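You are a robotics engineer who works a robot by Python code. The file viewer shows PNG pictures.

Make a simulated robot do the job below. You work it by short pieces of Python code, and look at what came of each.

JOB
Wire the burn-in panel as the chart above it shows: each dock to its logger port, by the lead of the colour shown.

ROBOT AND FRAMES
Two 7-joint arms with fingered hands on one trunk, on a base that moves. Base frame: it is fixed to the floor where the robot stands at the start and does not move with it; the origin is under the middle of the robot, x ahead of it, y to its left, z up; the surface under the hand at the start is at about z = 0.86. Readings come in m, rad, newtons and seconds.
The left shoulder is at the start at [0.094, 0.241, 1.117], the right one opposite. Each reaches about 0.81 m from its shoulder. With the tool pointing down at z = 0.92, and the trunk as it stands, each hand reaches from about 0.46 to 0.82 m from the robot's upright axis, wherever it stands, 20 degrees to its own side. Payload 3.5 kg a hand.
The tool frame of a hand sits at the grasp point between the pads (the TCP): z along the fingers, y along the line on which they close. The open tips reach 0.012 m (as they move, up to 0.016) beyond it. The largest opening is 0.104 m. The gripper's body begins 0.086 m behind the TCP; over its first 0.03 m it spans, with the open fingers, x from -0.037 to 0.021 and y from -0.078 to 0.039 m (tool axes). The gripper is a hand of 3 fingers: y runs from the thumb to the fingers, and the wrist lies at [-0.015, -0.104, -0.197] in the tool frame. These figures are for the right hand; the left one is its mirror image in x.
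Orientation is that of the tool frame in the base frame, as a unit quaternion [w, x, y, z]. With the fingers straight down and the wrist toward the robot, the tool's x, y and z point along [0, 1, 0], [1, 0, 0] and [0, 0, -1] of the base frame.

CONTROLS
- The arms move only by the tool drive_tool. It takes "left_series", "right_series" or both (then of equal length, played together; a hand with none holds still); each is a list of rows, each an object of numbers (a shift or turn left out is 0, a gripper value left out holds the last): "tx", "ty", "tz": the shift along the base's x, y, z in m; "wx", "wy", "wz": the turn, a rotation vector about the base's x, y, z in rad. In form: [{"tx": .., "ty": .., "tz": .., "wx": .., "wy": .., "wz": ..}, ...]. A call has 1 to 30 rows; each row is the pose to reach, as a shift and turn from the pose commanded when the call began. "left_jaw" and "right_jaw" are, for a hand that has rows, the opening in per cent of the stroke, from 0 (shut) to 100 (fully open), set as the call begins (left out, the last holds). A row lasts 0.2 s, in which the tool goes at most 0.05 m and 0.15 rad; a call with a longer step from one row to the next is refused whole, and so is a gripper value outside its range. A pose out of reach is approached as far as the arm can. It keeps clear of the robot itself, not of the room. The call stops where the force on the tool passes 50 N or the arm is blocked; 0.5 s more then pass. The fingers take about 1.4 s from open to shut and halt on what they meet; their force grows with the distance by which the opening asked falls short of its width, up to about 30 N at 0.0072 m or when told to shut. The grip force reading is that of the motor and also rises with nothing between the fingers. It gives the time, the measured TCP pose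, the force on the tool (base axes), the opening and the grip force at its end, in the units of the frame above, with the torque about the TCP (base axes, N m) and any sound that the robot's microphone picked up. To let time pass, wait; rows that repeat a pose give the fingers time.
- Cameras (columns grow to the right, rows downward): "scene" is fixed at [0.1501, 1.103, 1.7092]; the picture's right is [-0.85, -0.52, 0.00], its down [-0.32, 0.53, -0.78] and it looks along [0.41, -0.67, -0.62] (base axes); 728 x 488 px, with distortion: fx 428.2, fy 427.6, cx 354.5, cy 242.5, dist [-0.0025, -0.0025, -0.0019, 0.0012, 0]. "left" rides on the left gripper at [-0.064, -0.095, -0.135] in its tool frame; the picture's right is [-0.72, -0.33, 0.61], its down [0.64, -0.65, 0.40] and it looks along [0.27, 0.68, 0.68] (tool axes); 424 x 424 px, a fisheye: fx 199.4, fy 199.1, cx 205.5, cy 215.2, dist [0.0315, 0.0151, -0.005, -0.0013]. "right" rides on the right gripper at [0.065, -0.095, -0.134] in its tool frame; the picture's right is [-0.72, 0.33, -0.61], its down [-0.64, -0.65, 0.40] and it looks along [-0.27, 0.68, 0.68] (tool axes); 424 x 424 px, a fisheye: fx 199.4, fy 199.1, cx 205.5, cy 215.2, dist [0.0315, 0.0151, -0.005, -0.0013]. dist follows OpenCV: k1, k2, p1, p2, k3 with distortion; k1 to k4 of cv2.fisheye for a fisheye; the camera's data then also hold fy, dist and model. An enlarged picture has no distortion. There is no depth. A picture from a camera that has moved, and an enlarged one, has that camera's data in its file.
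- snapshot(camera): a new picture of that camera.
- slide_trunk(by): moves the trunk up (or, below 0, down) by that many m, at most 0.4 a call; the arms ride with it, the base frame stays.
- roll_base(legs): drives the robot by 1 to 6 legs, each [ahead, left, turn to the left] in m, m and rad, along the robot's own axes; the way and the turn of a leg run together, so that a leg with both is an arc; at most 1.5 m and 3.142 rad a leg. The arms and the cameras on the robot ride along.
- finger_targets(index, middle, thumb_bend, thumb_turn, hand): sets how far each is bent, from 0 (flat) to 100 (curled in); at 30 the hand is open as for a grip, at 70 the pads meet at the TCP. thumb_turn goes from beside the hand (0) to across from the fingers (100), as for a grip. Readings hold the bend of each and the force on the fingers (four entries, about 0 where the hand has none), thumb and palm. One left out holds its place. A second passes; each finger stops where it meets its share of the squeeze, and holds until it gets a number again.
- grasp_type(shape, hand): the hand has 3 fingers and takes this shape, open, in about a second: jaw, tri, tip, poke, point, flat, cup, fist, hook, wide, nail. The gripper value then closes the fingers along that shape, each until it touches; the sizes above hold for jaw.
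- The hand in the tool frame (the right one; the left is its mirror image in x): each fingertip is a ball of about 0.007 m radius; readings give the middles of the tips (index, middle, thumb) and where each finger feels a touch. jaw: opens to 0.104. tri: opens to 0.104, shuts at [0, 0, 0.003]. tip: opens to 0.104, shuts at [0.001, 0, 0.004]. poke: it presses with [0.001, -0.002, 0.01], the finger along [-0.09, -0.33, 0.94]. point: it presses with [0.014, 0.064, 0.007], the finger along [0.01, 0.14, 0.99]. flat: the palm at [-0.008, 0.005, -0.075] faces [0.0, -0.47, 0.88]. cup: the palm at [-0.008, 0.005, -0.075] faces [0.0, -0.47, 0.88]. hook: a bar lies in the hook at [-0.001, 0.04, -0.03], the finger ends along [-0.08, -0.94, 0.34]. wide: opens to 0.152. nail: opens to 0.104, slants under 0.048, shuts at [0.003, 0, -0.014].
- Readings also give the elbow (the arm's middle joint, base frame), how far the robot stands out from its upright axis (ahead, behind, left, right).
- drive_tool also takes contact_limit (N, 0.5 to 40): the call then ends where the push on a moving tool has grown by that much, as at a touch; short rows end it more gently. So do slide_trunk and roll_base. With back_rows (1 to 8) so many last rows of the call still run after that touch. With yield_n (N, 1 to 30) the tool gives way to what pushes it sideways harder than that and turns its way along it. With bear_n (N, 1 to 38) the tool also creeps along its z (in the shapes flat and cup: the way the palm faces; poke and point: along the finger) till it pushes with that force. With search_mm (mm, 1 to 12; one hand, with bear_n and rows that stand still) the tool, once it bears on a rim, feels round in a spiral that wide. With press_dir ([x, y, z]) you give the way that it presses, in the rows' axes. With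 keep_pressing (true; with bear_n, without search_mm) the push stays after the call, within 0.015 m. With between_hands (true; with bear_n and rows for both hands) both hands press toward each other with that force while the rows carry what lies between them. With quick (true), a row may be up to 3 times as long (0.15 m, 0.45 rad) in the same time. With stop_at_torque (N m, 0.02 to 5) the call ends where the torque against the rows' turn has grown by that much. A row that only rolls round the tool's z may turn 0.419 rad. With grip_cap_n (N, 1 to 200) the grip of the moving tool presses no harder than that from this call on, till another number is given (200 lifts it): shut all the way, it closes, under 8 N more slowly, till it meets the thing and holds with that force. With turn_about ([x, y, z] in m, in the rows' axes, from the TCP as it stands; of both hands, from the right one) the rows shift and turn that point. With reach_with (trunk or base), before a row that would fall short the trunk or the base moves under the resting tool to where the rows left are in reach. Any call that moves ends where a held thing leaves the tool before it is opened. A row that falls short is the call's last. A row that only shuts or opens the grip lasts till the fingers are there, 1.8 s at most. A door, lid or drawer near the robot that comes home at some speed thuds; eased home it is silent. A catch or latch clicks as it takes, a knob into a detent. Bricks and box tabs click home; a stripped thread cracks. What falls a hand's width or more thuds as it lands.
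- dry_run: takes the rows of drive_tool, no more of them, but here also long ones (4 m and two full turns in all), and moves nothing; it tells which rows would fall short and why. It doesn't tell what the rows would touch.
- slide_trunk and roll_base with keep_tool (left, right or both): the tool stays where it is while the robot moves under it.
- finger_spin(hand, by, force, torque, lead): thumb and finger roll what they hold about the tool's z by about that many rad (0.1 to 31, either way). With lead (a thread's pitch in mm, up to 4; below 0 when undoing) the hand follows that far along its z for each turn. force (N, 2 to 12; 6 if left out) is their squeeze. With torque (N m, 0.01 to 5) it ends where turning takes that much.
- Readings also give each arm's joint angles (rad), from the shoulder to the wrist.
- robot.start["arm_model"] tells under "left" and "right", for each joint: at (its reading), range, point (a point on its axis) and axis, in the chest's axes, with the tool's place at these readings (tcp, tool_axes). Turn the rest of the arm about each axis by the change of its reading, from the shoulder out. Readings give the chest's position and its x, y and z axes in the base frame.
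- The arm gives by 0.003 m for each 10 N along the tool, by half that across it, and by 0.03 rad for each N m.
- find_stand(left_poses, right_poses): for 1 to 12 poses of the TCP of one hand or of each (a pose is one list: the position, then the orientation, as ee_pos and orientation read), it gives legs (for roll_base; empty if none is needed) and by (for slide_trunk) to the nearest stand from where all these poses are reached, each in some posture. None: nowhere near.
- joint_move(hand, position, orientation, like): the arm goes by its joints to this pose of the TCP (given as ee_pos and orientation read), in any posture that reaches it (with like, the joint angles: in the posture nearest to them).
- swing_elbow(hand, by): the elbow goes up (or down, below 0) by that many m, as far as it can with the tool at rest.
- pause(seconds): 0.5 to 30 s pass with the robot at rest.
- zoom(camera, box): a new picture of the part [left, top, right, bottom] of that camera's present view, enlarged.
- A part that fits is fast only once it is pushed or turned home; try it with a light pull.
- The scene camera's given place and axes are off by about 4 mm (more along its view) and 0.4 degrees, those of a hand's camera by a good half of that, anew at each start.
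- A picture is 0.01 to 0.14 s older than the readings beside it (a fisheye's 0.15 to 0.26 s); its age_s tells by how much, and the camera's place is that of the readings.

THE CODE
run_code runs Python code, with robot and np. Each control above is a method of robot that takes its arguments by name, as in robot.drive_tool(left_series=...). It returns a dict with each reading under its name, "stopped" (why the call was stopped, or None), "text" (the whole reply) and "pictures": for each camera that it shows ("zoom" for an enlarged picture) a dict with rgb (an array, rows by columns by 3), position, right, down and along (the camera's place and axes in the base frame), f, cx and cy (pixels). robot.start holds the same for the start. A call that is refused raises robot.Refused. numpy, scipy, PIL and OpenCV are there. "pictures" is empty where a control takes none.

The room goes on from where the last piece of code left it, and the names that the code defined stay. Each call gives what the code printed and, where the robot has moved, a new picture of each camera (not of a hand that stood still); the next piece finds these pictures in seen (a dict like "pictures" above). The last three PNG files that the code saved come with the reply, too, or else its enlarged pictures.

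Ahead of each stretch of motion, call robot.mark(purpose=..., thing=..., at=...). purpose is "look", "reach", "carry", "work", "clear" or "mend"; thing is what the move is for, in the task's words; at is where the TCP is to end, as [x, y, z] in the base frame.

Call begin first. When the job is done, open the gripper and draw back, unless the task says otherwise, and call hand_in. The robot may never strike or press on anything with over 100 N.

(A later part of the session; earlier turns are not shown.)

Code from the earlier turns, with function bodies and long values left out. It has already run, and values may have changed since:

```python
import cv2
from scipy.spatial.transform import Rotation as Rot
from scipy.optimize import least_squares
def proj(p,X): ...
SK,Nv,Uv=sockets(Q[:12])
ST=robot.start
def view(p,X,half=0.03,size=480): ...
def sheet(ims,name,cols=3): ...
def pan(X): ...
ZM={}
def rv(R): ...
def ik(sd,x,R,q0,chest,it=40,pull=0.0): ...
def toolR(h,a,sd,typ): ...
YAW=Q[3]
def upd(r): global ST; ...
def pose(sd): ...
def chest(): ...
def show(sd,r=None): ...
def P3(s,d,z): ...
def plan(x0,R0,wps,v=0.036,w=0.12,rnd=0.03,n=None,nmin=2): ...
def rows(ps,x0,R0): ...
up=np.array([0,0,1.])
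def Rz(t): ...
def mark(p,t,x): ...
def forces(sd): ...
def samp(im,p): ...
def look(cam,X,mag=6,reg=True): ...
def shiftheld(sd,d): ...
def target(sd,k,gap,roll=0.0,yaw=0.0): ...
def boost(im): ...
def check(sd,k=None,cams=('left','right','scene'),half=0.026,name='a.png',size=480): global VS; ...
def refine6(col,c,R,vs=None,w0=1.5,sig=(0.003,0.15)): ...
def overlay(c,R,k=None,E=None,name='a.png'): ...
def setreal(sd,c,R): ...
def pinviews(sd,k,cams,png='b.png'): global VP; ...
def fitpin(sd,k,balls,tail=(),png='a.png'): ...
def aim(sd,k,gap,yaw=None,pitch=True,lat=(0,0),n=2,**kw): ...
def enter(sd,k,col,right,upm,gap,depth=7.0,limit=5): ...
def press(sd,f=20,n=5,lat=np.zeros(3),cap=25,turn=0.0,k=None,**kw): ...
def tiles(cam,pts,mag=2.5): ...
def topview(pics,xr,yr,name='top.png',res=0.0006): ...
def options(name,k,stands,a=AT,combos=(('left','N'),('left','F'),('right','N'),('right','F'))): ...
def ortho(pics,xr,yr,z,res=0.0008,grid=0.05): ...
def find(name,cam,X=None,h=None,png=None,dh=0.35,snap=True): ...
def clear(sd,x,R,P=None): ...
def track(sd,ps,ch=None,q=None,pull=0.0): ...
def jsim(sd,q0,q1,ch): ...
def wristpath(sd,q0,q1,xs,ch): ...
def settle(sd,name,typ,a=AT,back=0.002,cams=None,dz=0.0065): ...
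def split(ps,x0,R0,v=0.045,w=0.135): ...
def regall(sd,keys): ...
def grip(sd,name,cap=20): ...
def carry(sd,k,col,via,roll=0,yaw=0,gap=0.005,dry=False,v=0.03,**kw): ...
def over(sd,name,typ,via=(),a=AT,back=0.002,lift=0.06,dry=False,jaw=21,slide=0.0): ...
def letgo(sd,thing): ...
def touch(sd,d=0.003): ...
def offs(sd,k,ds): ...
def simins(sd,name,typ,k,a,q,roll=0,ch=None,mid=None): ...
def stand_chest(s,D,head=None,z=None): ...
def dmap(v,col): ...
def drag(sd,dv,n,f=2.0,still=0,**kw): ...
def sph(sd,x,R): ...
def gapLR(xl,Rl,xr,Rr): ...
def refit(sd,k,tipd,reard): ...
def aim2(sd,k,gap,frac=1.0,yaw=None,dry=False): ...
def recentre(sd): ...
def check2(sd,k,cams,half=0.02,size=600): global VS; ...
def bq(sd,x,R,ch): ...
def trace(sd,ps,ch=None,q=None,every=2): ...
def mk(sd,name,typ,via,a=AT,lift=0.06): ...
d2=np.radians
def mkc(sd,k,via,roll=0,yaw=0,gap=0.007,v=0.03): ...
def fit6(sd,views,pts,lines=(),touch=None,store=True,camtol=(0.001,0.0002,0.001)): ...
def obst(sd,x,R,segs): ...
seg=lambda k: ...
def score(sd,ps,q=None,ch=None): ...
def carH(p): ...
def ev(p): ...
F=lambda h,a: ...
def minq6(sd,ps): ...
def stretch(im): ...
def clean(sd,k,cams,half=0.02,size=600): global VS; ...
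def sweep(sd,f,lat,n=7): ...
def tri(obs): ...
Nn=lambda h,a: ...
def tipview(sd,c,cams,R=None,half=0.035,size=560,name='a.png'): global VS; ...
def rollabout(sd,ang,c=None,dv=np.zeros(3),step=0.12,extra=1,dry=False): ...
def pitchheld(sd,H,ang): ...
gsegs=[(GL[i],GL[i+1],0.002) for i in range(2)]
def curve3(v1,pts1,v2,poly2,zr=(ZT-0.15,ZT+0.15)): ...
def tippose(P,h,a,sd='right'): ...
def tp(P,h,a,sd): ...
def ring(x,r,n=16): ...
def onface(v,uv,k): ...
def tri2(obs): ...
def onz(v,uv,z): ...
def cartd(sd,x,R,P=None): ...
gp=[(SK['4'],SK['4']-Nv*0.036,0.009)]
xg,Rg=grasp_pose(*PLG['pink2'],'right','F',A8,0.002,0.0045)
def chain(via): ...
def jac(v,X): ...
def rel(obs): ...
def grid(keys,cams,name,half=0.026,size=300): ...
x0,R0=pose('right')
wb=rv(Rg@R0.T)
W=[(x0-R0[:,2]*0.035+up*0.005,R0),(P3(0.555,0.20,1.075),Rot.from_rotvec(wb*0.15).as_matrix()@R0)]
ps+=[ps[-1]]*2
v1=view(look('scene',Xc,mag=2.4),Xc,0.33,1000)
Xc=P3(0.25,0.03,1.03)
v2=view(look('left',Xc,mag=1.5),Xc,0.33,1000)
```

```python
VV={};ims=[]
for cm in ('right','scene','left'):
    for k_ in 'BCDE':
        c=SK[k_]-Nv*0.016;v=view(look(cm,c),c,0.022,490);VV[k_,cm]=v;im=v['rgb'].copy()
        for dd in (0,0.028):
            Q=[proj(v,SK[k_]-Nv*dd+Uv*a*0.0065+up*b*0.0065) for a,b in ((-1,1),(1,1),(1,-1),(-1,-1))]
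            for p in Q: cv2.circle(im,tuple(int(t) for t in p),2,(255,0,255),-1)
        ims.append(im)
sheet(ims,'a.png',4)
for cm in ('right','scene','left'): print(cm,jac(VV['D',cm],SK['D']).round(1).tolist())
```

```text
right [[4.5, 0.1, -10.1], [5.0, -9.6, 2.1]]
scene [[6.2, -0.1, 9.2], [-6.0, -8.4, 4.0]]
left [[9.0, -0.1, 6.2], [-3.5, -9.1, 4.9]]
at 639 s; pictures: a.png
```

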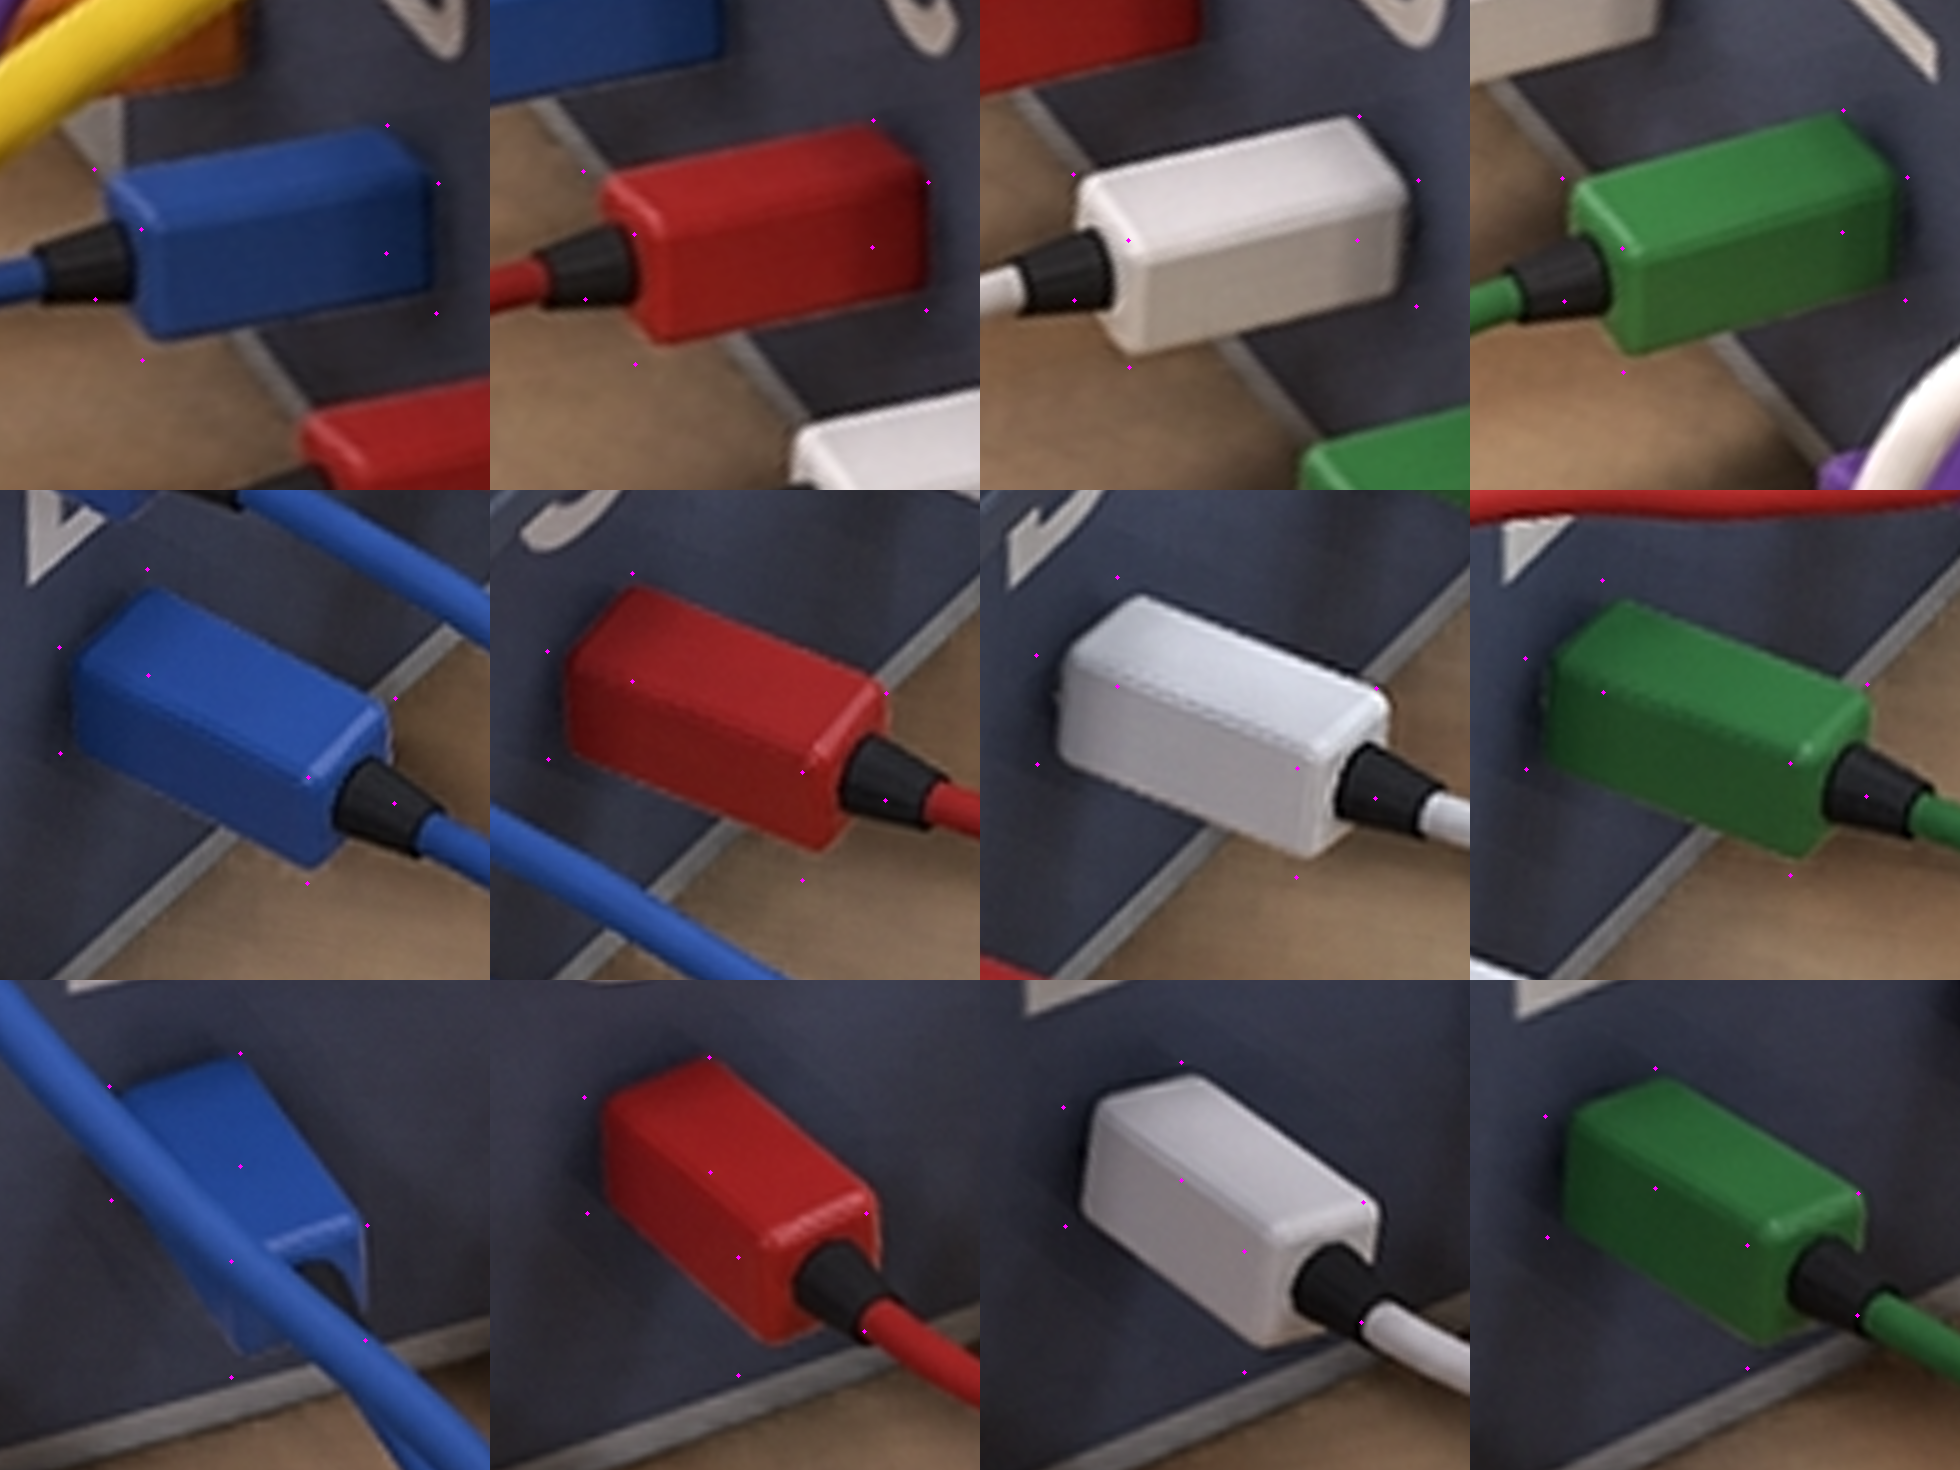

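```python
ims=[]
for cm in ('right','scene','left'):
    for k_ in 'AFGHJ':
        c=SK[k_]-Nv*0.016;v=view(look(cm,c),c,0.022,390);VV[k_,cm]=v;im=v['rgb'].copy()
        for dd in (0,0.028):
            Q=[proj(v,SK[k_]-Nv*dd+Uv*a*0.0065+up*b*0.0065) for a,b in ((-1,1),(1,1),(1,-1),(-1,-1))]
            for p in Q: cv2.circle(im,tuple(int(t) for t in p),2,(255,0,255),-1)
        ims.append(im)
sheet(ims,'a.png',5)
ims=[]
for cm in ('scene','right'):
    for k_ in 'CDEFGJ':
        c=SK[k_]+Uv*(-0.005 if cm=='scene' else 0.005);v=view(look(cm,c),c,0.009,325);ims.append(np.clip((v['rgb']/255.)**0.55*255,0,255).astype(np.uint8))
sheet(ims,'b.png',6)
print({k_:np.round(pan(SK[k_])*1e3,1) for k_ in 'ABCDEFGHJ'})
```

```text
{'A': array([0., 0., 0.]), 'B': array([50.,  0.,  0.]), 'C': array([100.,   0.,   0.]), 'D': array([150.1,  -0. ,   0. ]), 'E': array([200.1,  -0. ,   0. ]), 'F': array([250.1,   0. ,   0. ]), 'G': array([300.1,   0. ,   0. ]), 'H': array([350.1,   0. ,   0. ]), 'J': array([400.1,  -0. ,   0. ])}
at 639 s; pictures: a.png, b.png
```

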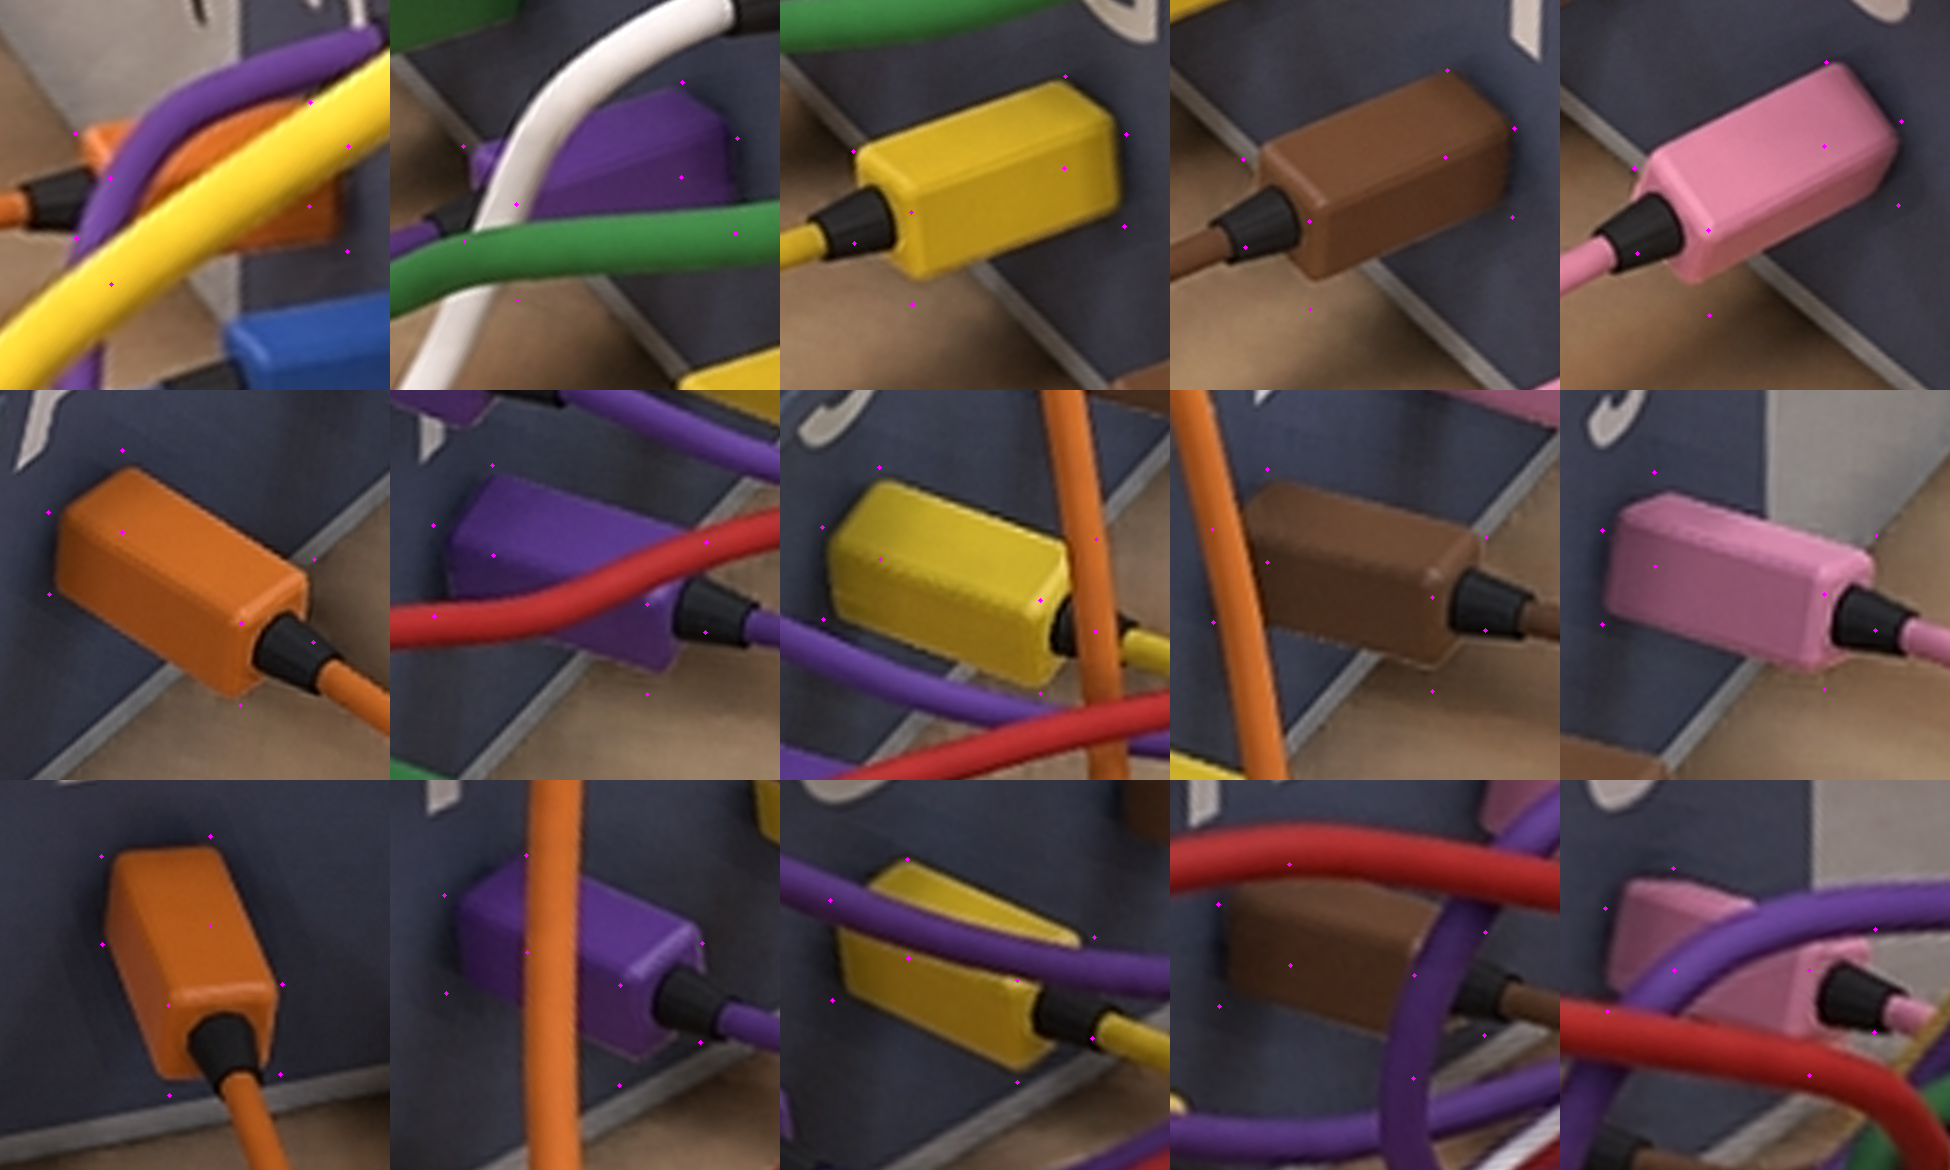

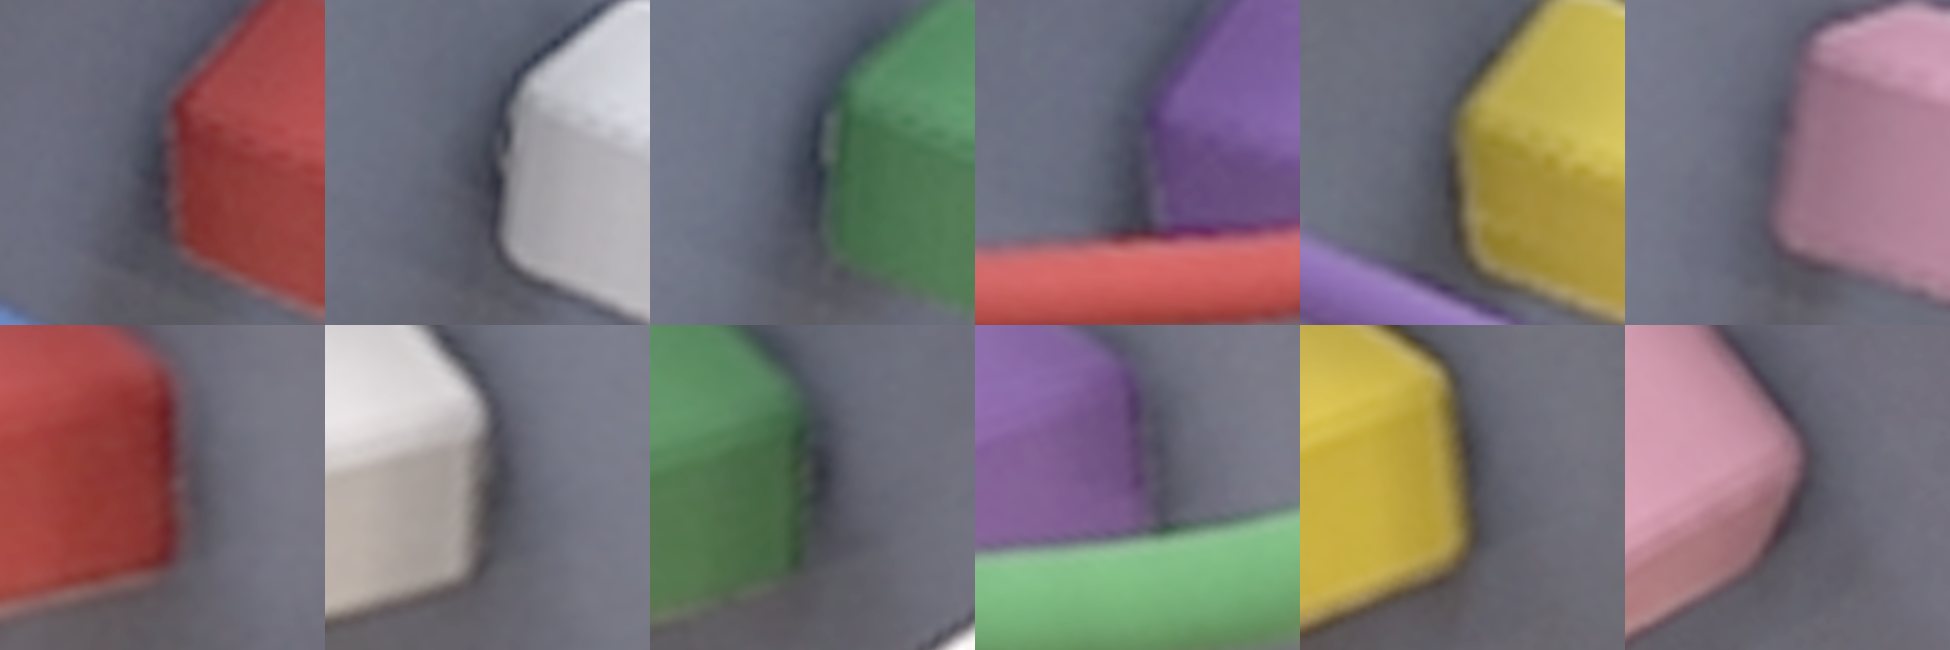

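```python
Xc=P3(0.15,0.11,0.96)
MV=[view(look('scene',Xc,mag=3.0),Xc,0.2,960),view(look('left',Xc,mag=1.6),Xc,0.2,960),view(look('right',Xc,mag=2.6),Xc,0.2,960)]
def gridim(v):
    im=v['rgb'].copy()
    for i in range(0,960,100):
        for j in range(0,960,100): cv2.drawMarker(im,(i,j),(0,255,255),cv2.MARKER_CROSS,7,1)
        cv2.putText(im,str(i),(i+2,12),cv2.FONT_HERSHEY_SIMPLEX,0.45,(0,255,255),1);cv2.putText(im,str(i),(2,i+12),cv2.FONT_HERSHEY_SIMPLEX,0.45,(0,255,255),1)
    return im
for v,n in zip(MV,'abc'): sheet([gridim(v)],n+'.png',1)
```

```text
at 639 s; pictures: a.png, b.png, c.png
```

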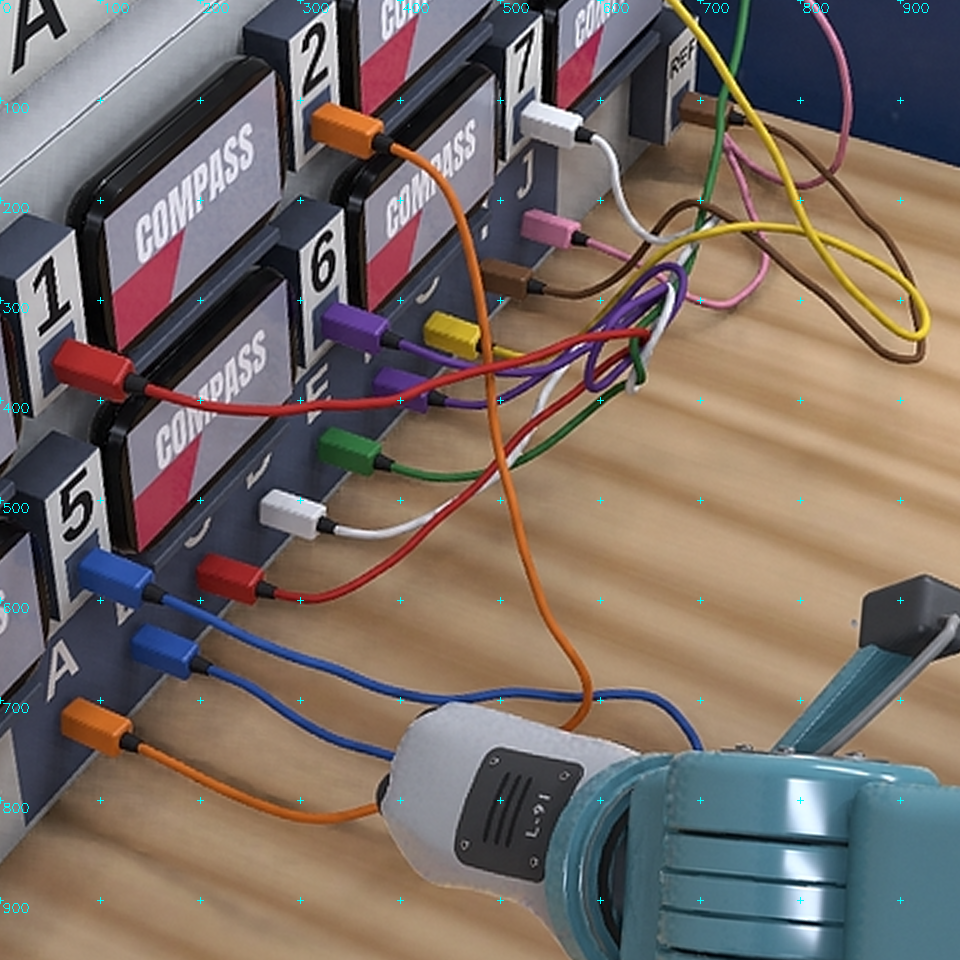

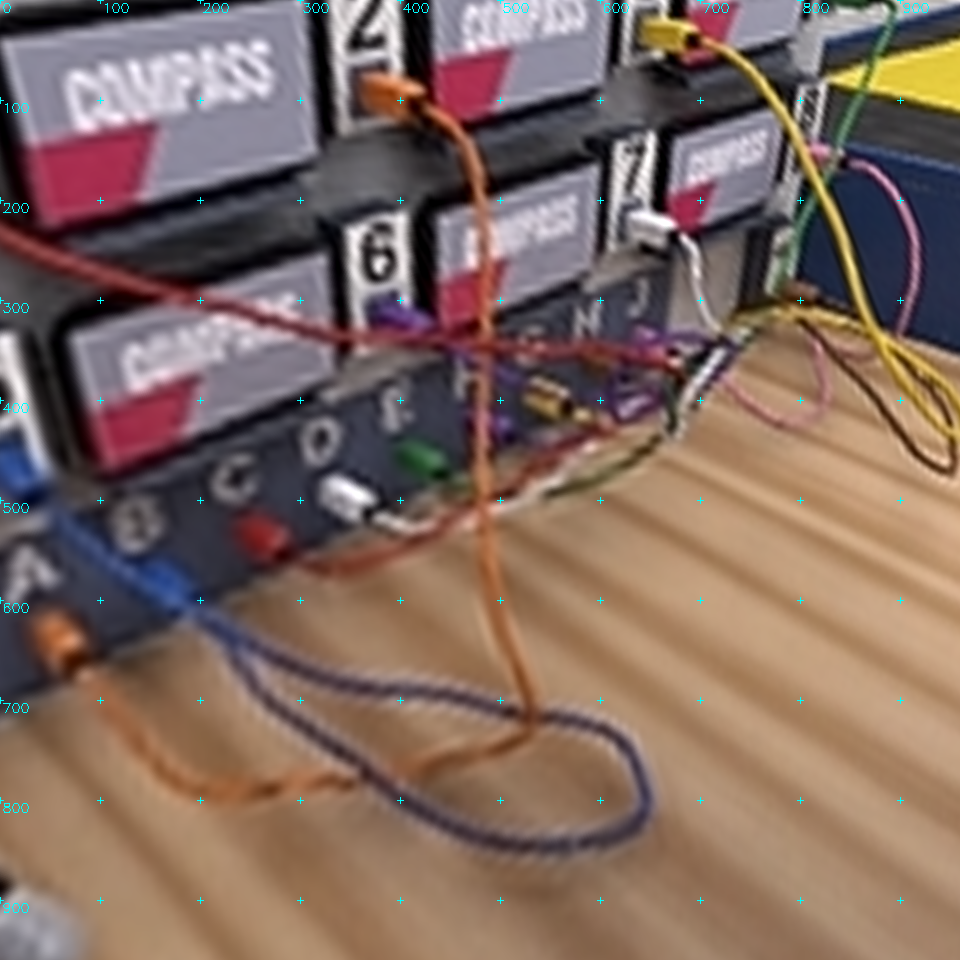

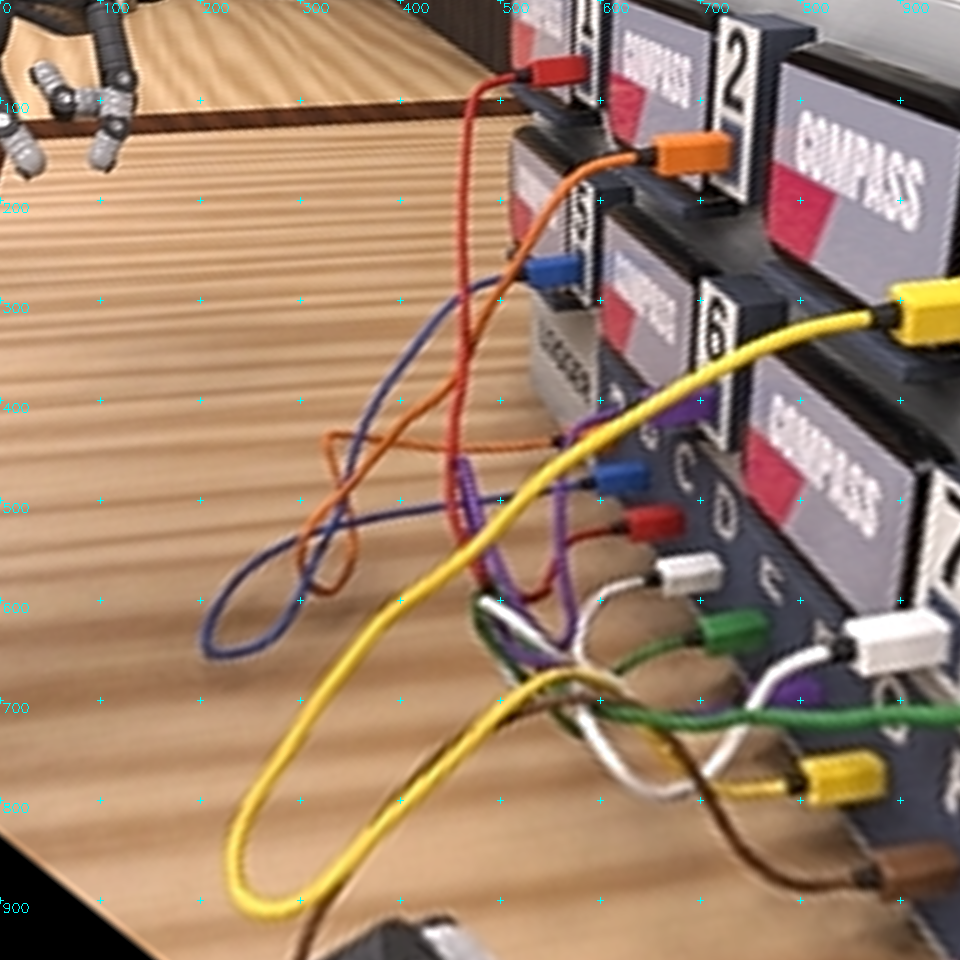

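```python
def fitlead(polys,init,n=14):
    "polys: per view polyline or None; init: 3D waypoints (s,d,z), first one fixed"
    I=np.array([P3(*p) for p in init]);t=np.r_[0,np.cumsum(np.linalg.norm(np.diff(I,axis=0),axis=1))];tt=np.linspace(0,t[-1],n)
    X0=np.stack([np.interp(tt,t,I[:,j]) for j in range(3)],1)
    def dist(p,Q):
        A_,B_=Q[:-1],Q[1:];u=np.clip(((p-A_)*(B_-A_)).sum(1)/((B_-A_)**2).sum(1),0,1);return np.linalg.norm(p-(A_+u[:,None]*(B_-A_)),axis=1).min()
    def f(p):
        X=p.reshape(-1,3);o=[]
        for v,Q in zip(MV,polys):
            if Q is None: continue
            U=np.array([proj(v,a) for a in X]);o+=[dist(np.array(q,float),U)/4 for q in Q]
        Ls=np.linalg.norm(np.diff(X,axis=0),axis=1)
        return np.r_[o,(X[0]-X0[0])/0.001,(X[-1]-X0[-1])/0.03,np.diff(X,2,axis=0).ravel()/0.008,np.diff(Ls)/0.002]
    s=least_squares(f,X0.ravel(),x_scale=0.01,max_nfev=60);X=s.x.reshape(-1,3);print('cost',round(s.cost,1));print(np.array([np.r_[pan(a)[:2],a[2]] for a in X]).round(3).tolist());return X
LD={}
LD['red1']=fitlead([[(145,387),(200,405),(270,412),(350,405),(430,390),(500,365),(570,342),(640,333)],[(0,235),(100,272),(200,302),(330,337),(480,347),(600,350),(670,357)],[(510,78),(472,95),(463,200),(462,320),(452,450),(455,530),(485,585)]],[(-0.005,0.058,1.096),(0.02,0.085,1.08),(0.15,0.12,1.02),(0.27,0.13,0.98)])
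LD['orange']=fitlead([[(395,148),(440,180),(470,240),(488,360),(497,450),(520,540),(550,620),(585,680),(575,722)],[(425,105),(465,140),(480,220),(483,400),(487,550),(505,640),(530,715),(500,745)],[(635,157),(580,175),(520,255),(460,375),(380,450),(320,520),(302,570),(325,595)]],[(0.175,0.058,1.096),(0.17,0.09,1.08),(0.15,0.13,1.0),(0.12,0.19,0.92),(0.11,0.18,0.87)])
LD['redC']=fitlead([[(275,595),(320,598),(380,568),(440,515),(510,445),(570,392),(630,355)],[(295,562),(340,570),(420,540),(500,497),(570,450),(620,420)],[(610,527),(570,540),(550,580),(530,600)]],[(0.1,0.036,0.901),(0.12,0.065,0.9),(0.2,0.09,0.92),(0.27,0.11,0.96)],n=10)
LD['blue5']=fitlead([[(160,597),(230,630),(300,658),(400,693),(520,692),(640,695),(695,745)],[(55,510),(130,575),(230,635),(330,680),(440,692),(560,720),(620,740),(648,800)],[(510,277),(455,300),(390,380),(350,465),(325,545),(295,615),(255,652),(210,655)]],[(-0.005,0.058,0.996),(0.01,0.1,0.98),(0.06,0.16,0.92),(0.12,0.2,0.88),(0.1,0.27,0.88)])
LD['purple6']=fitlead([[(400,343),(460,362),(530,372),(580,340),(630,300)],None,[(625,412),(575,430),(560,500),(565,600),(565,650)]],[(0.175,0.058,0.996),(0.19,0.08,0.98),(0.24,0.09,0.95),(0.3,0.1,0.95)],n=8)
```

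```text
cost 6.2
[[-0.005, 0.058, 1.096], [0.006, 0.079, 1.089], [0.024, 0.092, 1.079], [0.046, 0.096, 1.067], [0.067, 0.098, 1.054], [0.089, 0.103, 1.043], [0.112, 0.108, 1.034], [0.136, 0.114, 1.028], [0.159, 0.121, 1.021], [0.182, 0.128, 1.015], [0.205, 0.134, 1.01], [0.226, 0.139, 1.003], [0.243, 0.14, 0.987], [0.261, 0.134, 0.974]]
cost 11.3
[[0.174, 0.057, 1.097], [0.171, 0.08, 1.09], [0.166, 0.094, 1.071], [0.161, 0.103, 1.048], [0.154, 0.111, 1.026], [0.144, 0.118, 1.005], [0.133, 0.129, 0.987], [0.122, 0.141, 0.97], [0.113, 0.154, 0.953], [0.108, 0.166, 0.936], [0.108, 0.18, 0.921], [0.103, 0.185, 0.903], [0.099, 0.174, 0.889], [0.096, 0.166, 0.873]]
cost 2.8
[[0.1, 0.036, 0.902], [0.109, 0.055, 0.903], [0.124, 0.069, 0.908], [0.143, 0.077, 0.913], [0.164, 0.083, 0.919], [0.184, 0.089, 0.925], [0.203, 0.096, 0.935], [0.221, 0.104, 0.945], [0.239, 0.114, 0.954], [0.257, 0.127, 0.96]]
cost 6.8
[[-0.005, 0.058, 0.996], [-0.001, 0.083, 0.988], [0.008, 0.104, 0.976], [0.021, 0.122, 0.962], [0.036, 0.137, 0.947], [0.054, 0.149, 0.935], [0.075, 0.158, 0.925], [0.093, 0.167, 0.913], [0.11, 0.177, 0.902], [0.127, 0.187, 0.893], [0.138, 0.201, 0.884], [0.132, 0.219, 0.877], [0.122, 0.235, 0.875], [0.111, 0.252, 0.873]]
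cost 9.6
[[0.175, 0.058, 0.996], [0.18, 0.079, 0.992], [0.196, 0.09, 0.98], [0.215, 0.095, 0.967], [0.234, 0.099, 0.953], [0.255, 0.102, 0.943], [0.279, 0.096, 0.946], [0.303, 0.103, 0.952]]
at 639 s; pictures: none, as the robot has not moved
```

```python
SEG=[];SN=[]
for n_,X in LD.items():
    for a_,b_ in zip(X[:-1],X[1:]): SEG.append((a_,b_,0.002));SN.append(n_)
for a_,b_ in [((0.05,0.036,0.901),(0.055,0.12,0.885)),((0.055,0.12,0.885),(0.06,0.23,0.87)),((0,0.036,0.901),(0.01,0.13,0.87)),((0.01,0.13,0.87),(0.096,0.166,0.873))]: SEG.append((P3(*a_),P3(*b_),0.002));SN.append('low')
def plugs(ex): return [(SK[k_],SK[k_]-Nv*0.032,0.008) for k_ in 'ABCDEFG1256' if k_!=ex]
def segarr(S): return np.array([s_[0] for s_ in S]),np.array([s_[1] for s_ in S]),np.array([s_[2] for s_ in S])
def dseg(C,r,SA):
    a_,b_,rr=SA;ab=b_-a_;t=np.clip(((C[:,None]-a_)*ab).sum(2)/(ab*ab).sum(1),0,1)
    return np.linalg.norm(C[:,None]-(a_+t[...,None]*ab),axis=2)-r[:,None]-rr
SA=segarr(SEG);ch=chest()
def pinchpose(k_,sd,typ,a,roll,dd=0.019):
    R=Rot.from_rotvec(Nv*d2(roll)).as_matrix()@toolR(YAW,d2(a),sd,typ);return SK[k_]-Nv*dd-R@np.array([0,0,0.0035]),R
for k_ in 'DE':
    PA=segarr(plugs(k_));res=[]
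    for sd in ('left','right'):
      for typ in 'NF':
        for a in range(20,75,6):
            for roll in range(-100,101,8):
                x_,R_=pinchpose(k_,sd,typ,a,roll);C,r=sph(sd,x_,R_);D_=dseg(C,r,SA);pc,bc=clear(sd,x_,R_);dp=dseg(C,r,PA).min()
                if pc>0.003 and bc>0.005 and dp>0.003: res.append((round(D_.min(),3),sd,typ,a,roll,SN[D_.min(0).argmin()],int(D_.min(1).argmin()),round(dp,3),round(pc,3)))
    res.sort(reverse=True);print(k_,len(res))
    for o in res[:14]: print('  ',o,bq(o[1],*pinchpose(k_,*o[1:5]),ch))
```

```text
D 23
   (np.float64(0.003), 'left', 'F', 74, -44, 'redC', 6, np.float64(0.011), np.float64(0.01)) 0.30 [ 0.42 -0.1  -0.17  1.23  2.49  0.82 -0.22]
   (np.float64(-0.001), 'left', 'F', 68, -36, 'redC', 4, np.float64(0.003), np.float64(0.01)) 0.27 [ 0.44 -0.13 -0.13  1.23  2.47  0.86 -0.42]
   (np.float64(-0.002), 'right', 'F', 38, -4, 'red1', 8, np.float64(0.005), np.float64(0.01)) --
   (np.float64(-0.003), 'right', 'F', 44, -4, 'orange', 8, np.float64(0.004), np.float64(0.01)) --
   (np.float64(-0.003), 'left', 'N', 44, -4, 'red1', 8, np.float64(0.004), np.float64(0.01)) 0.60 [ 1.19  0.6  -1.64  0.99 -0.47  0.38  0.73]
   (np.float64(-0.003), 'left', 'F', 74, -36, 'redC', 6, np.float64(0.006), np.float64(0.01)) 0.28 [ 0.43 -0.13 -0.18  1.18  2.32  0.82 -0.19]
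   (np.float64(-0.009), 'right', 'F', 56, 52, 'redC', 7, np.float64(0.01), np.float64(0.01)) --
   (np.float64(-0.009), 'left', 'F', 68, -44, 'orange', 8, np.float64(0.009), np.float64(0.01)) 0.23 [ 0.43 -0.11 -0.11  1.27  2.64  0.86 -0.45]
   (np.float64(-0.01), 'left', 'N', 38, -4, 'red1', 9, np.float64(0.005), np.float64(0.01)) 0.51 [ 1.37  0.53 -2.02  0.9  -0.03  0.45  0.61]
   (np.float64(-0.014), 'right', 'F', 56, 44, 'orange', 8, np.float64(0.004), np.float64(0.01)) --
   (np.float64(-0.015), 'left', 'F', 44, 4, 'red1', 8, np.float64(0.004), np.float64(0.01)) 0.37 [ 1.33  0.07 -2.12  0.9  -2.49  1.36  0.01]
   (np.float64(-0.015), 'left', 'F', 44, -52, 'orange', 8, np.float64(0.006), np.float64(0.01)) 0.48 [ 1.06  0.58 -1.38  1.24 -2.39  0.8  -0.14]
   (np.float64(-0.017), 'right', 'F', 62, 44, 'orange', 8, np.float64(0.006), np.float64(0.01)) --
   (np.float64(-0.017), 'right', 'F', 50, 52, 'red1', 8, np.float64(0.007), np.float64(0.01)) --
E 23
   (np.float64(-0.002), 'right', 'N', 32, 4, 'purple6', 7, np.float64(0.006), np.float64(0.01)) --
   (np.float64(-0.009), 'left', 'F', 56, -52, 'red1', 8, np.float64(0.01), np.float64(0.01)) 0.19 [ 0.49 -0.21  0.03  1.27 -0.26 -0.97  2.34]
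   (np.float64(-0.011), 'left', 'F', 62, -44, 'purple6', 6, np.float64(0.006), np.float64(0.01)) 0.20 [ 0.47 -0.2  -0.11  1.24  2.63  0.92 -0.55]
   (np.float64(-0.012), 'right', 'N', 38, 4, 'purple6', 7, np.float64(0.005), np.float64(0.01)) --
   (np.float64(-0.012), 'left', 'F', 68, -44, 'redC', 7, np.float64(0.009), np.float64(0.01)) 0.22 [ 0.45 -0.18 -0.18  1.2   2.52  0.88 -0.33]
   (np.float64(-0.013), 'right', 'F', 74, 36, 'redC', 7, np.float64(0.006), np.float64(0.01)) --
   (np.float64(-0.013), 'left', 'F', 74, -44, 'redC', 7, np.float64(0.011), np.float64(0.01)) 0.22 [ 0.45 -0.18 -0.23  1.15  2.37  0.85 -0.1 ]
   (np.float64(-0.014), 'right', 'F', 74, 44, 'redC', 7, np.float64(0.011), np.float64(0.01)) --
   (np.float64(-0.014), 'left', 'F', 74, -36, 'redC', 7, np.float64(0.006), np.float64(0.01)) 0.20 [ 0.47 -0.2  -0.25  1.08  2.21  0.87 -0.07]
   (np.float64(-0.014), 'left', 'F', 56, -44, 'red1', 8, np.float64(0.004), np.float64(0.01)) 0.18 [ 0.5  -0.22 -0.03  1.25 -0.41 -0.98  2.39]
   (np.float64(-0.014), 'left', 'F', 50, -52, 'red1', 8, np.float64(0.007), np.float64(0.01)) 0.26 [ 1.09  0.47 -1.48  1.25 -2.6   0.86  0.2 ]
   (np.float64(-0.015), 'left', 'F', 68, -36, 'redC', 7, np.float64(0.003), np.float64(0.01)) 0.20 [ 0.47 -0.2  -0.2   1.15  2.36  0.9  -0.3 ]
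   (np.float64(-0.018), 'right', 'F', 68, 36, 'redC', 7, np.float64(0.003), np.float64(0.01)) --
   (np.float64(-0.02), 'right', 'F', 68, 44, 'redC', 7, np.float64(0.009), np.float64(0.01)) --
at 639 s; pictures: none, as the robot has not moved
```

```python
def report(sd,ps,ex,every=2):
    PA=segarr(plugs(ex));q=np.array(ST[sd+'_joint angles']);rg=ZM[sd][4]
    for i,(x_,R_) in enumerate(ps):
        q,e_,P_=ik(sd,x_,R_,q,ch,14,0.0);C,r=sph(sd,x_,R_)
        C=np.vstack([C,[P_[5]+(P_[3]-P_[5])*f for f in(0,.33)]]);r=np.r_[r,.05,.05];D_=dseg(C,r,SA)
        if i%every==0 or i==len(ps)-1:
            o={n_:'%d(%d)'%(D_[:,[j for j,m in enumerate(SN) if m==n_]].min()*1e3,D_[:,[j for j,m in enumerate(SN) if m==n_]].min(1).argmin()) for n_ in dict.fromkeys(SN)}
            print(i,pan(x_).round(3),'e%.3f m%.2f'%(e_,np.minimum(q-rg[:,0],rg[:,1]-q).min()),q[4:].round(2),' '.join('%s %s'%kv for kv in o.items()),'plugs %d'%(dseg(C,r,PA).min()*1e3),'pan %d'%(clear(sd,x_,R_,P_)[0]*1e3))
x0,R0=pose('left');print(R0.round(2))
AL=46;xD,RD=pinchpose('D','left','N',AL,-3);xE,RE=pinchpose('E','left','N',AL,-3);w=rv(RD@R0.T);print(np.degrees(np.linalg.norm(w)))
W=[(P3(0.045,0.19,1.0),Rot.from_rotvec(w*0.9).as_matrix()@R0),(P3(0.075,0.085,0.95),RD),(xD-RD[:,2]*0.03-Uv*0.01+Nv*0.005,RD),(xD-RD[:,2]*0.018,RD)]
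psD=split(plan(x0,R0,W,v=0.03,rnd=0.03),x0,R0,w=0.148)
report('left',psD+[(xD,RD)],'D',1)
print('E');report('left',psD+[(xD,RD),(xD-RD[:,2]*0.022,RD),((xD+xE)/2-RD[:,2]*0.024,RD),(xE-RD[:,2]*0.022,RD),(xE,RE)],'E',99)
```

```text
[[-0.22  0.96  0.16]
 [ 0.78  0.27 -0.56]
 [-0.58  0.   -0.81]]
117.1321070340956
0 [-0.082  0.268  0.146] e0.000 m0.42 [ 2.45 -0.45 -0.31] red1 169(2) orange 223(0) redC 295(0) blue5 172(2) purple6 306(0) low 214(0) plugs 180 pan 194
1 [-0.075  0.264  0.144] e0.000 m0.43 [ 2.43 -0.43 -0.38] red1 160(2) orange 214(0) redC 287(0) blue5 163(2) purple6 297(0) low 208(0) plugs 172 pan 190
2 [-0.067  0.259  0.141] e0.000 m0.46 [ 2.41 -0.4  -0.47] red1 149(2) orange 204(0) redC 277(0) blue5 154(2) purple6 286(0) low 200(0) plugs 164 pan 186
3 [-0.058  0.254  0.138] e0.000 m0.48 [ 2.39 -0.38 -0.57] red1 138(2) orange 193(0) redC 266(0) blue5 145(2) purple6 273(2) low 192(0) plugs 155 pan 182
4 [-0.05   0.249  0.135] e0.000 m0.49 [ 2.37 -0.35 -0.66] red1 129(2) orange 183(0) redC 256(0) blue5 137(0) purple6 261(2) low 184(0) plugs 149 pan 178
5 [-0.042  0.244  0.131] e0.000 m0.51 [ 2.35 -0.33 -0.75] red1 120(2) orange 172(0) redC 246(0) blue5 128(0) purple6 249(2) low 176(0) plugs 144 pan 176
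6 [-0.033  0.238  0.128] e0.000 m0.53 [ 2.33 -0.31 -0.85] red1 113(2) orange 162(0) redC 236(0) blue5 120(0) purple6 237(2) low 169(0) plugs 140 pan 173
7 [-0.025  0.233  0.125] e0.000 m0.55 [ 2.32 -0.3  -0.94] red1 108(2) orange 151(0) redC 227(0) blue5 112(0) purple6 225(2) low 162(0) plugs 138 pan 171
8 [-0.017  0.228  0.122] e0.000 m0.56 [ 2.3  -0.28 -1.04] red1 103(2) orange 141(0) redC 217(0) blue5 105(0) purple6 214(2) low 155(0) plugs 137 pan 169
9 [-0.008  0.223  0.119] e0.000 m0.57 [ 2.28 -0.27 -1.14] red1 99(2) orange 130(0) redC 207(0) blue5 97(0) purple6 202(2) low 147(0) plugs 136 pan 168
10 [-0.     0.218  0.116] e0.000 m0.57 [ 2.26 -0.26 -1.23] red1 96(2) orange 120(0) redC 198(0) blue5 91(0) purple6 192(2) low 141(0) plugs 135 pan 165
11 [0.008 0.213 0.113] e0.000 m0.57 [ 2.23 -0.25 -1.32] red1 93(2) orange 110(0) redC 189(0) blue5 85(0) purple6 182(2) low 135(0) plugs 135 pan 163
12 [0.016 0.208 0.11 ] e0.000 m0.57 [ 2.21 -0.25 -1.41] red1 90(3) orange 99(0) redC 180(0) blue5 80(0) purple6 172(2) low 129(0) plugs 133 pan 161
13 [0.024 0.203 0.107] e0.000 m0.57 [ 2.18 -0.25 -1.5 ] red1 87(3) orange 89(0) redC 171(0) blue5 75(0) purple6 163(2) low 124(0) plugs 131 pan 160
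14 [0.032 0.198 0.104] e0.000 m0.57 [ 2.14 -0.25 -1.58] red1 83(3) orange 80(0) redC 163(0) blue5 70(0) purple6 155(2) low 119(0) plugs 130 pan 158
15 [0.041 0.192 0.1  ] e0.000 m0.58 [ 2.1  -0.25 -1.66] red1 80(3) orange 69(0) redC 153(0) blue5 65(1) purple6 146(2) low 113(1) plugs 125 pan 154
16 [0.049 0.177 0.093] e0.000 m0.64 [ 2.08 -0.27 -1.72] red1 66(3) orange 53(0) redC 135(0) blue5 47(1) purple6 129(2) low 102(1) plugs 111 pan 139
17 [0.056 0.151 0.081] e0.000 m0.74 [ 2.08 -0.3  -1.79] red1 47(3) orange 32(2) redC 108(0) blue5 21(1) purple6 106(2) low 86(1) plugs 90 pan 114
18 [0.063 0.126 0.069] e0.000 m0.76 [ 2.1  -0.34 -1.88] red1 36(3) orange 12(2) redC 81(0) blue5 7(1) purple6 85(2) low 69(1) plugs 74 pan 90
19 [0.07  0.101 0.057] e0.000 m0.75 [ 2.12 -0.38 -1.97] red1 26(4) orange 14(2) redC 56(0) blue5 4(5) purple6 68(2) low 53(1) plugs 60 pan 65
20 [0.083 0.079 0.046] e0.000 m0.75 [ 2.11 -0.41 -2.03] red1 21(7) orange -1(4) redC 33(0) blue5 8(6) purple6 53(2) low 39(1) plugs 46 pan 52
21 [0.107 0.062 0.036] e0.000 m0.78 [ 2.09 -0.4  -2.01] red1 5(7) orange 3(4) redC 18(0) blue5 16(6) purple6 30(4) low 40(1) plugs 28 pan 35
22 [0.129 0.046 0.027] e0.000 m0.79 [ 2.07 -0.39 -2.01] red1 -2(7) orange -2(7) redC 12(1) blue5 37(6) purple6 9(4) low 50(5) plugs 11 pan 18
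23 [0.143 0.037 0.02 ] e0.000 m0.79 [ 2.07 -0.39 -2.02] red1 -8(8) orange -10(7) redC 15(1) blue5 36(10) purple6 5(4) low 55(5) plugs 11 pan 25
24 [0.149 0.034 0.015] e0.000 m0.79 [ 2.07 -0.39 -2.03] red1 -9(8) orange -11(7) redC 14(4) blue5 30(10) purple6 7(4) low 57(5) plugs 14 pan 23
25 [0.15  0.022 0.002] e0.000 m0.75 [ 2.11 -0.45 -2.14] red1 -1(8) orange 1(8) redC 7(5) blue5 14(10) purple6 20(7) low 47(6) plugs 2 pan 10
E
0 [-0.082  0.268  0.146] e0.000 m0.42 [ 2.45 -0.45 -0.31] red1 169(2) orange 223(0) redC 295(0) blue5 172(2) purple6 306(0) low 214(0) plugs 180 pan 194
29 [0.2   0.022 0.002] e0.000 m0.84 [ 2.02 -0.34 -1.97] red1 -13(8) orange -30(8) redC 10(6) blue5 16(10) purple6 -19(7) low 59(10) plugs -1 pan 10
at 639 s; pictures: none, as the robot has not moved
```

```python
AL=48;xD,RD=pinchpose('D','left','N',AL,-2,dd=0.020);w=rv(RD@R0.T)
W=[(P3(0.04,0.18,1.0),Rot.from_rotvec(w*0.85).as_matrix()@R0),(P3(0.07,0.085,0.952),RD),(P3(0.125,0.04,0.925),RD),(xD+up*0.014-Nv*0.006,RD)]
psD=split(plan(x0,R0,W,v=0.032,w=0.13,rnd=0.03),x0,R0,w=0.148);psD+=[psD[-1]]*2
report('left',psD,'D',3)
dr=robot.dry_run(left_series=rows(psD,x0,R0))['text'];print(len(psD),dr[:60])
if dr.startswith('every row'):
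    mark('mend','white plug in logger port D, 1 mm proud',xD)
    upd(robot.drive_tool(left_series=rows(psD,x0,R0),left_jaw=19));show('left');forces('left')
    tipview('left',SK['D']-Nv*0.016,('left','scene','right'),Rz(YAW),half=0.035,size=640)
```

```text
0 [-0.082  0.268  0.146] e0.000 m0.42 [ 2.44 -0.45 -0.31] red1 169(2) orange 223(0) redC 295(0) blue5 171(2) purple6 306(0) low 214(0) plugs 180 pan 194
3 [-0.056  0.25   0.136] e0.000 m0.51 [ 2.36 -0.37 -0.56] red1 134(2) orange 189(0) redC 262(0) blue5 141(2) purple6 269(2) low 189(0) plugs 151 pan 178
6 [-0.03   0.231  0.126] e0.000 m0.59 [ 2.27 -0.3  -0.83] red1 106(2) orange 155(0) redC 228(0) blue5 112(0) purple6 229(2) low 164(0) plugs 133 pan 166
9 [-0.003  0.211  0.116] e0.000 m0.58 [ 2.18 -0.25 -1.12] red1 88(2) orange 120(0) redC 195(0) blue5 86(0) purple6 190(2) low 141(0) plugs 128 pan 157
12 [0.023 0.192 0.105] e0.000 m0.59 [ 2.09 -0.24 -1.39] red1 77(3) orange 86(0) redC 164(0) blue5 66(0) purple6 156(2) low 121(0) plugs 120 pan 149
15 [0.049 0.152 0.085] e0.000 m0.73 [ 2.03 -0.28 -1.69] red1 46(3) orange 39(2) redC 113(0) blue5 24(1) purple6 110(2) low 91(1) plugs 88 pan 113
18 [0.081 0.076 0.046] e0.000 m0.81 [ 2.05 -0.4  -2.03] red1 22(7) orange 0(4) redC 33(0) blue5 6(6) purple6 55(2) low 39(1) plugs 43 pan 50
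21 [0.141 0.033 0.019] e0.000 m0.85 [ 2.01 -0.39 -2.03] red1 -7(8) orange -9(7) redC 15(1) blue5 32(10) purple6 8(4) low 53(5) plugs 9 pan 21
24 [0.15  0.029 0.016] e0.000 m0.86 [ 2.   -0.38 -2.03] red1 -10(8) orange -9(7) redC 15(4) blue5 26(10) purple6 9(4) low 58(5) plugs 15 pan 17
25 every row is in reach
left fingertips at the last pose, as n
left t 644.5 stop: None | tcp [0.7879 0.4209 0.9182] pan [0.1499 0.0287 0.0171] F [0.5, 0.9, 0.5] w 0.0209 grip 0.1 
   q [0.988, 0.656, -1.257, 1.141, 2.011, -0.393, -2.047] elbow [0.375, 0.5563, 1.1495]
   force right -0.8 out -0.6 up 0.5 [0.1, 0.1, 0.0, 0.0, 0.0, 0.0] [0.0003, 0.0169, 0.0038] [-0.0005, -0.0173, 0.003]
at 644 s; pictures: scene, left, a.png
```

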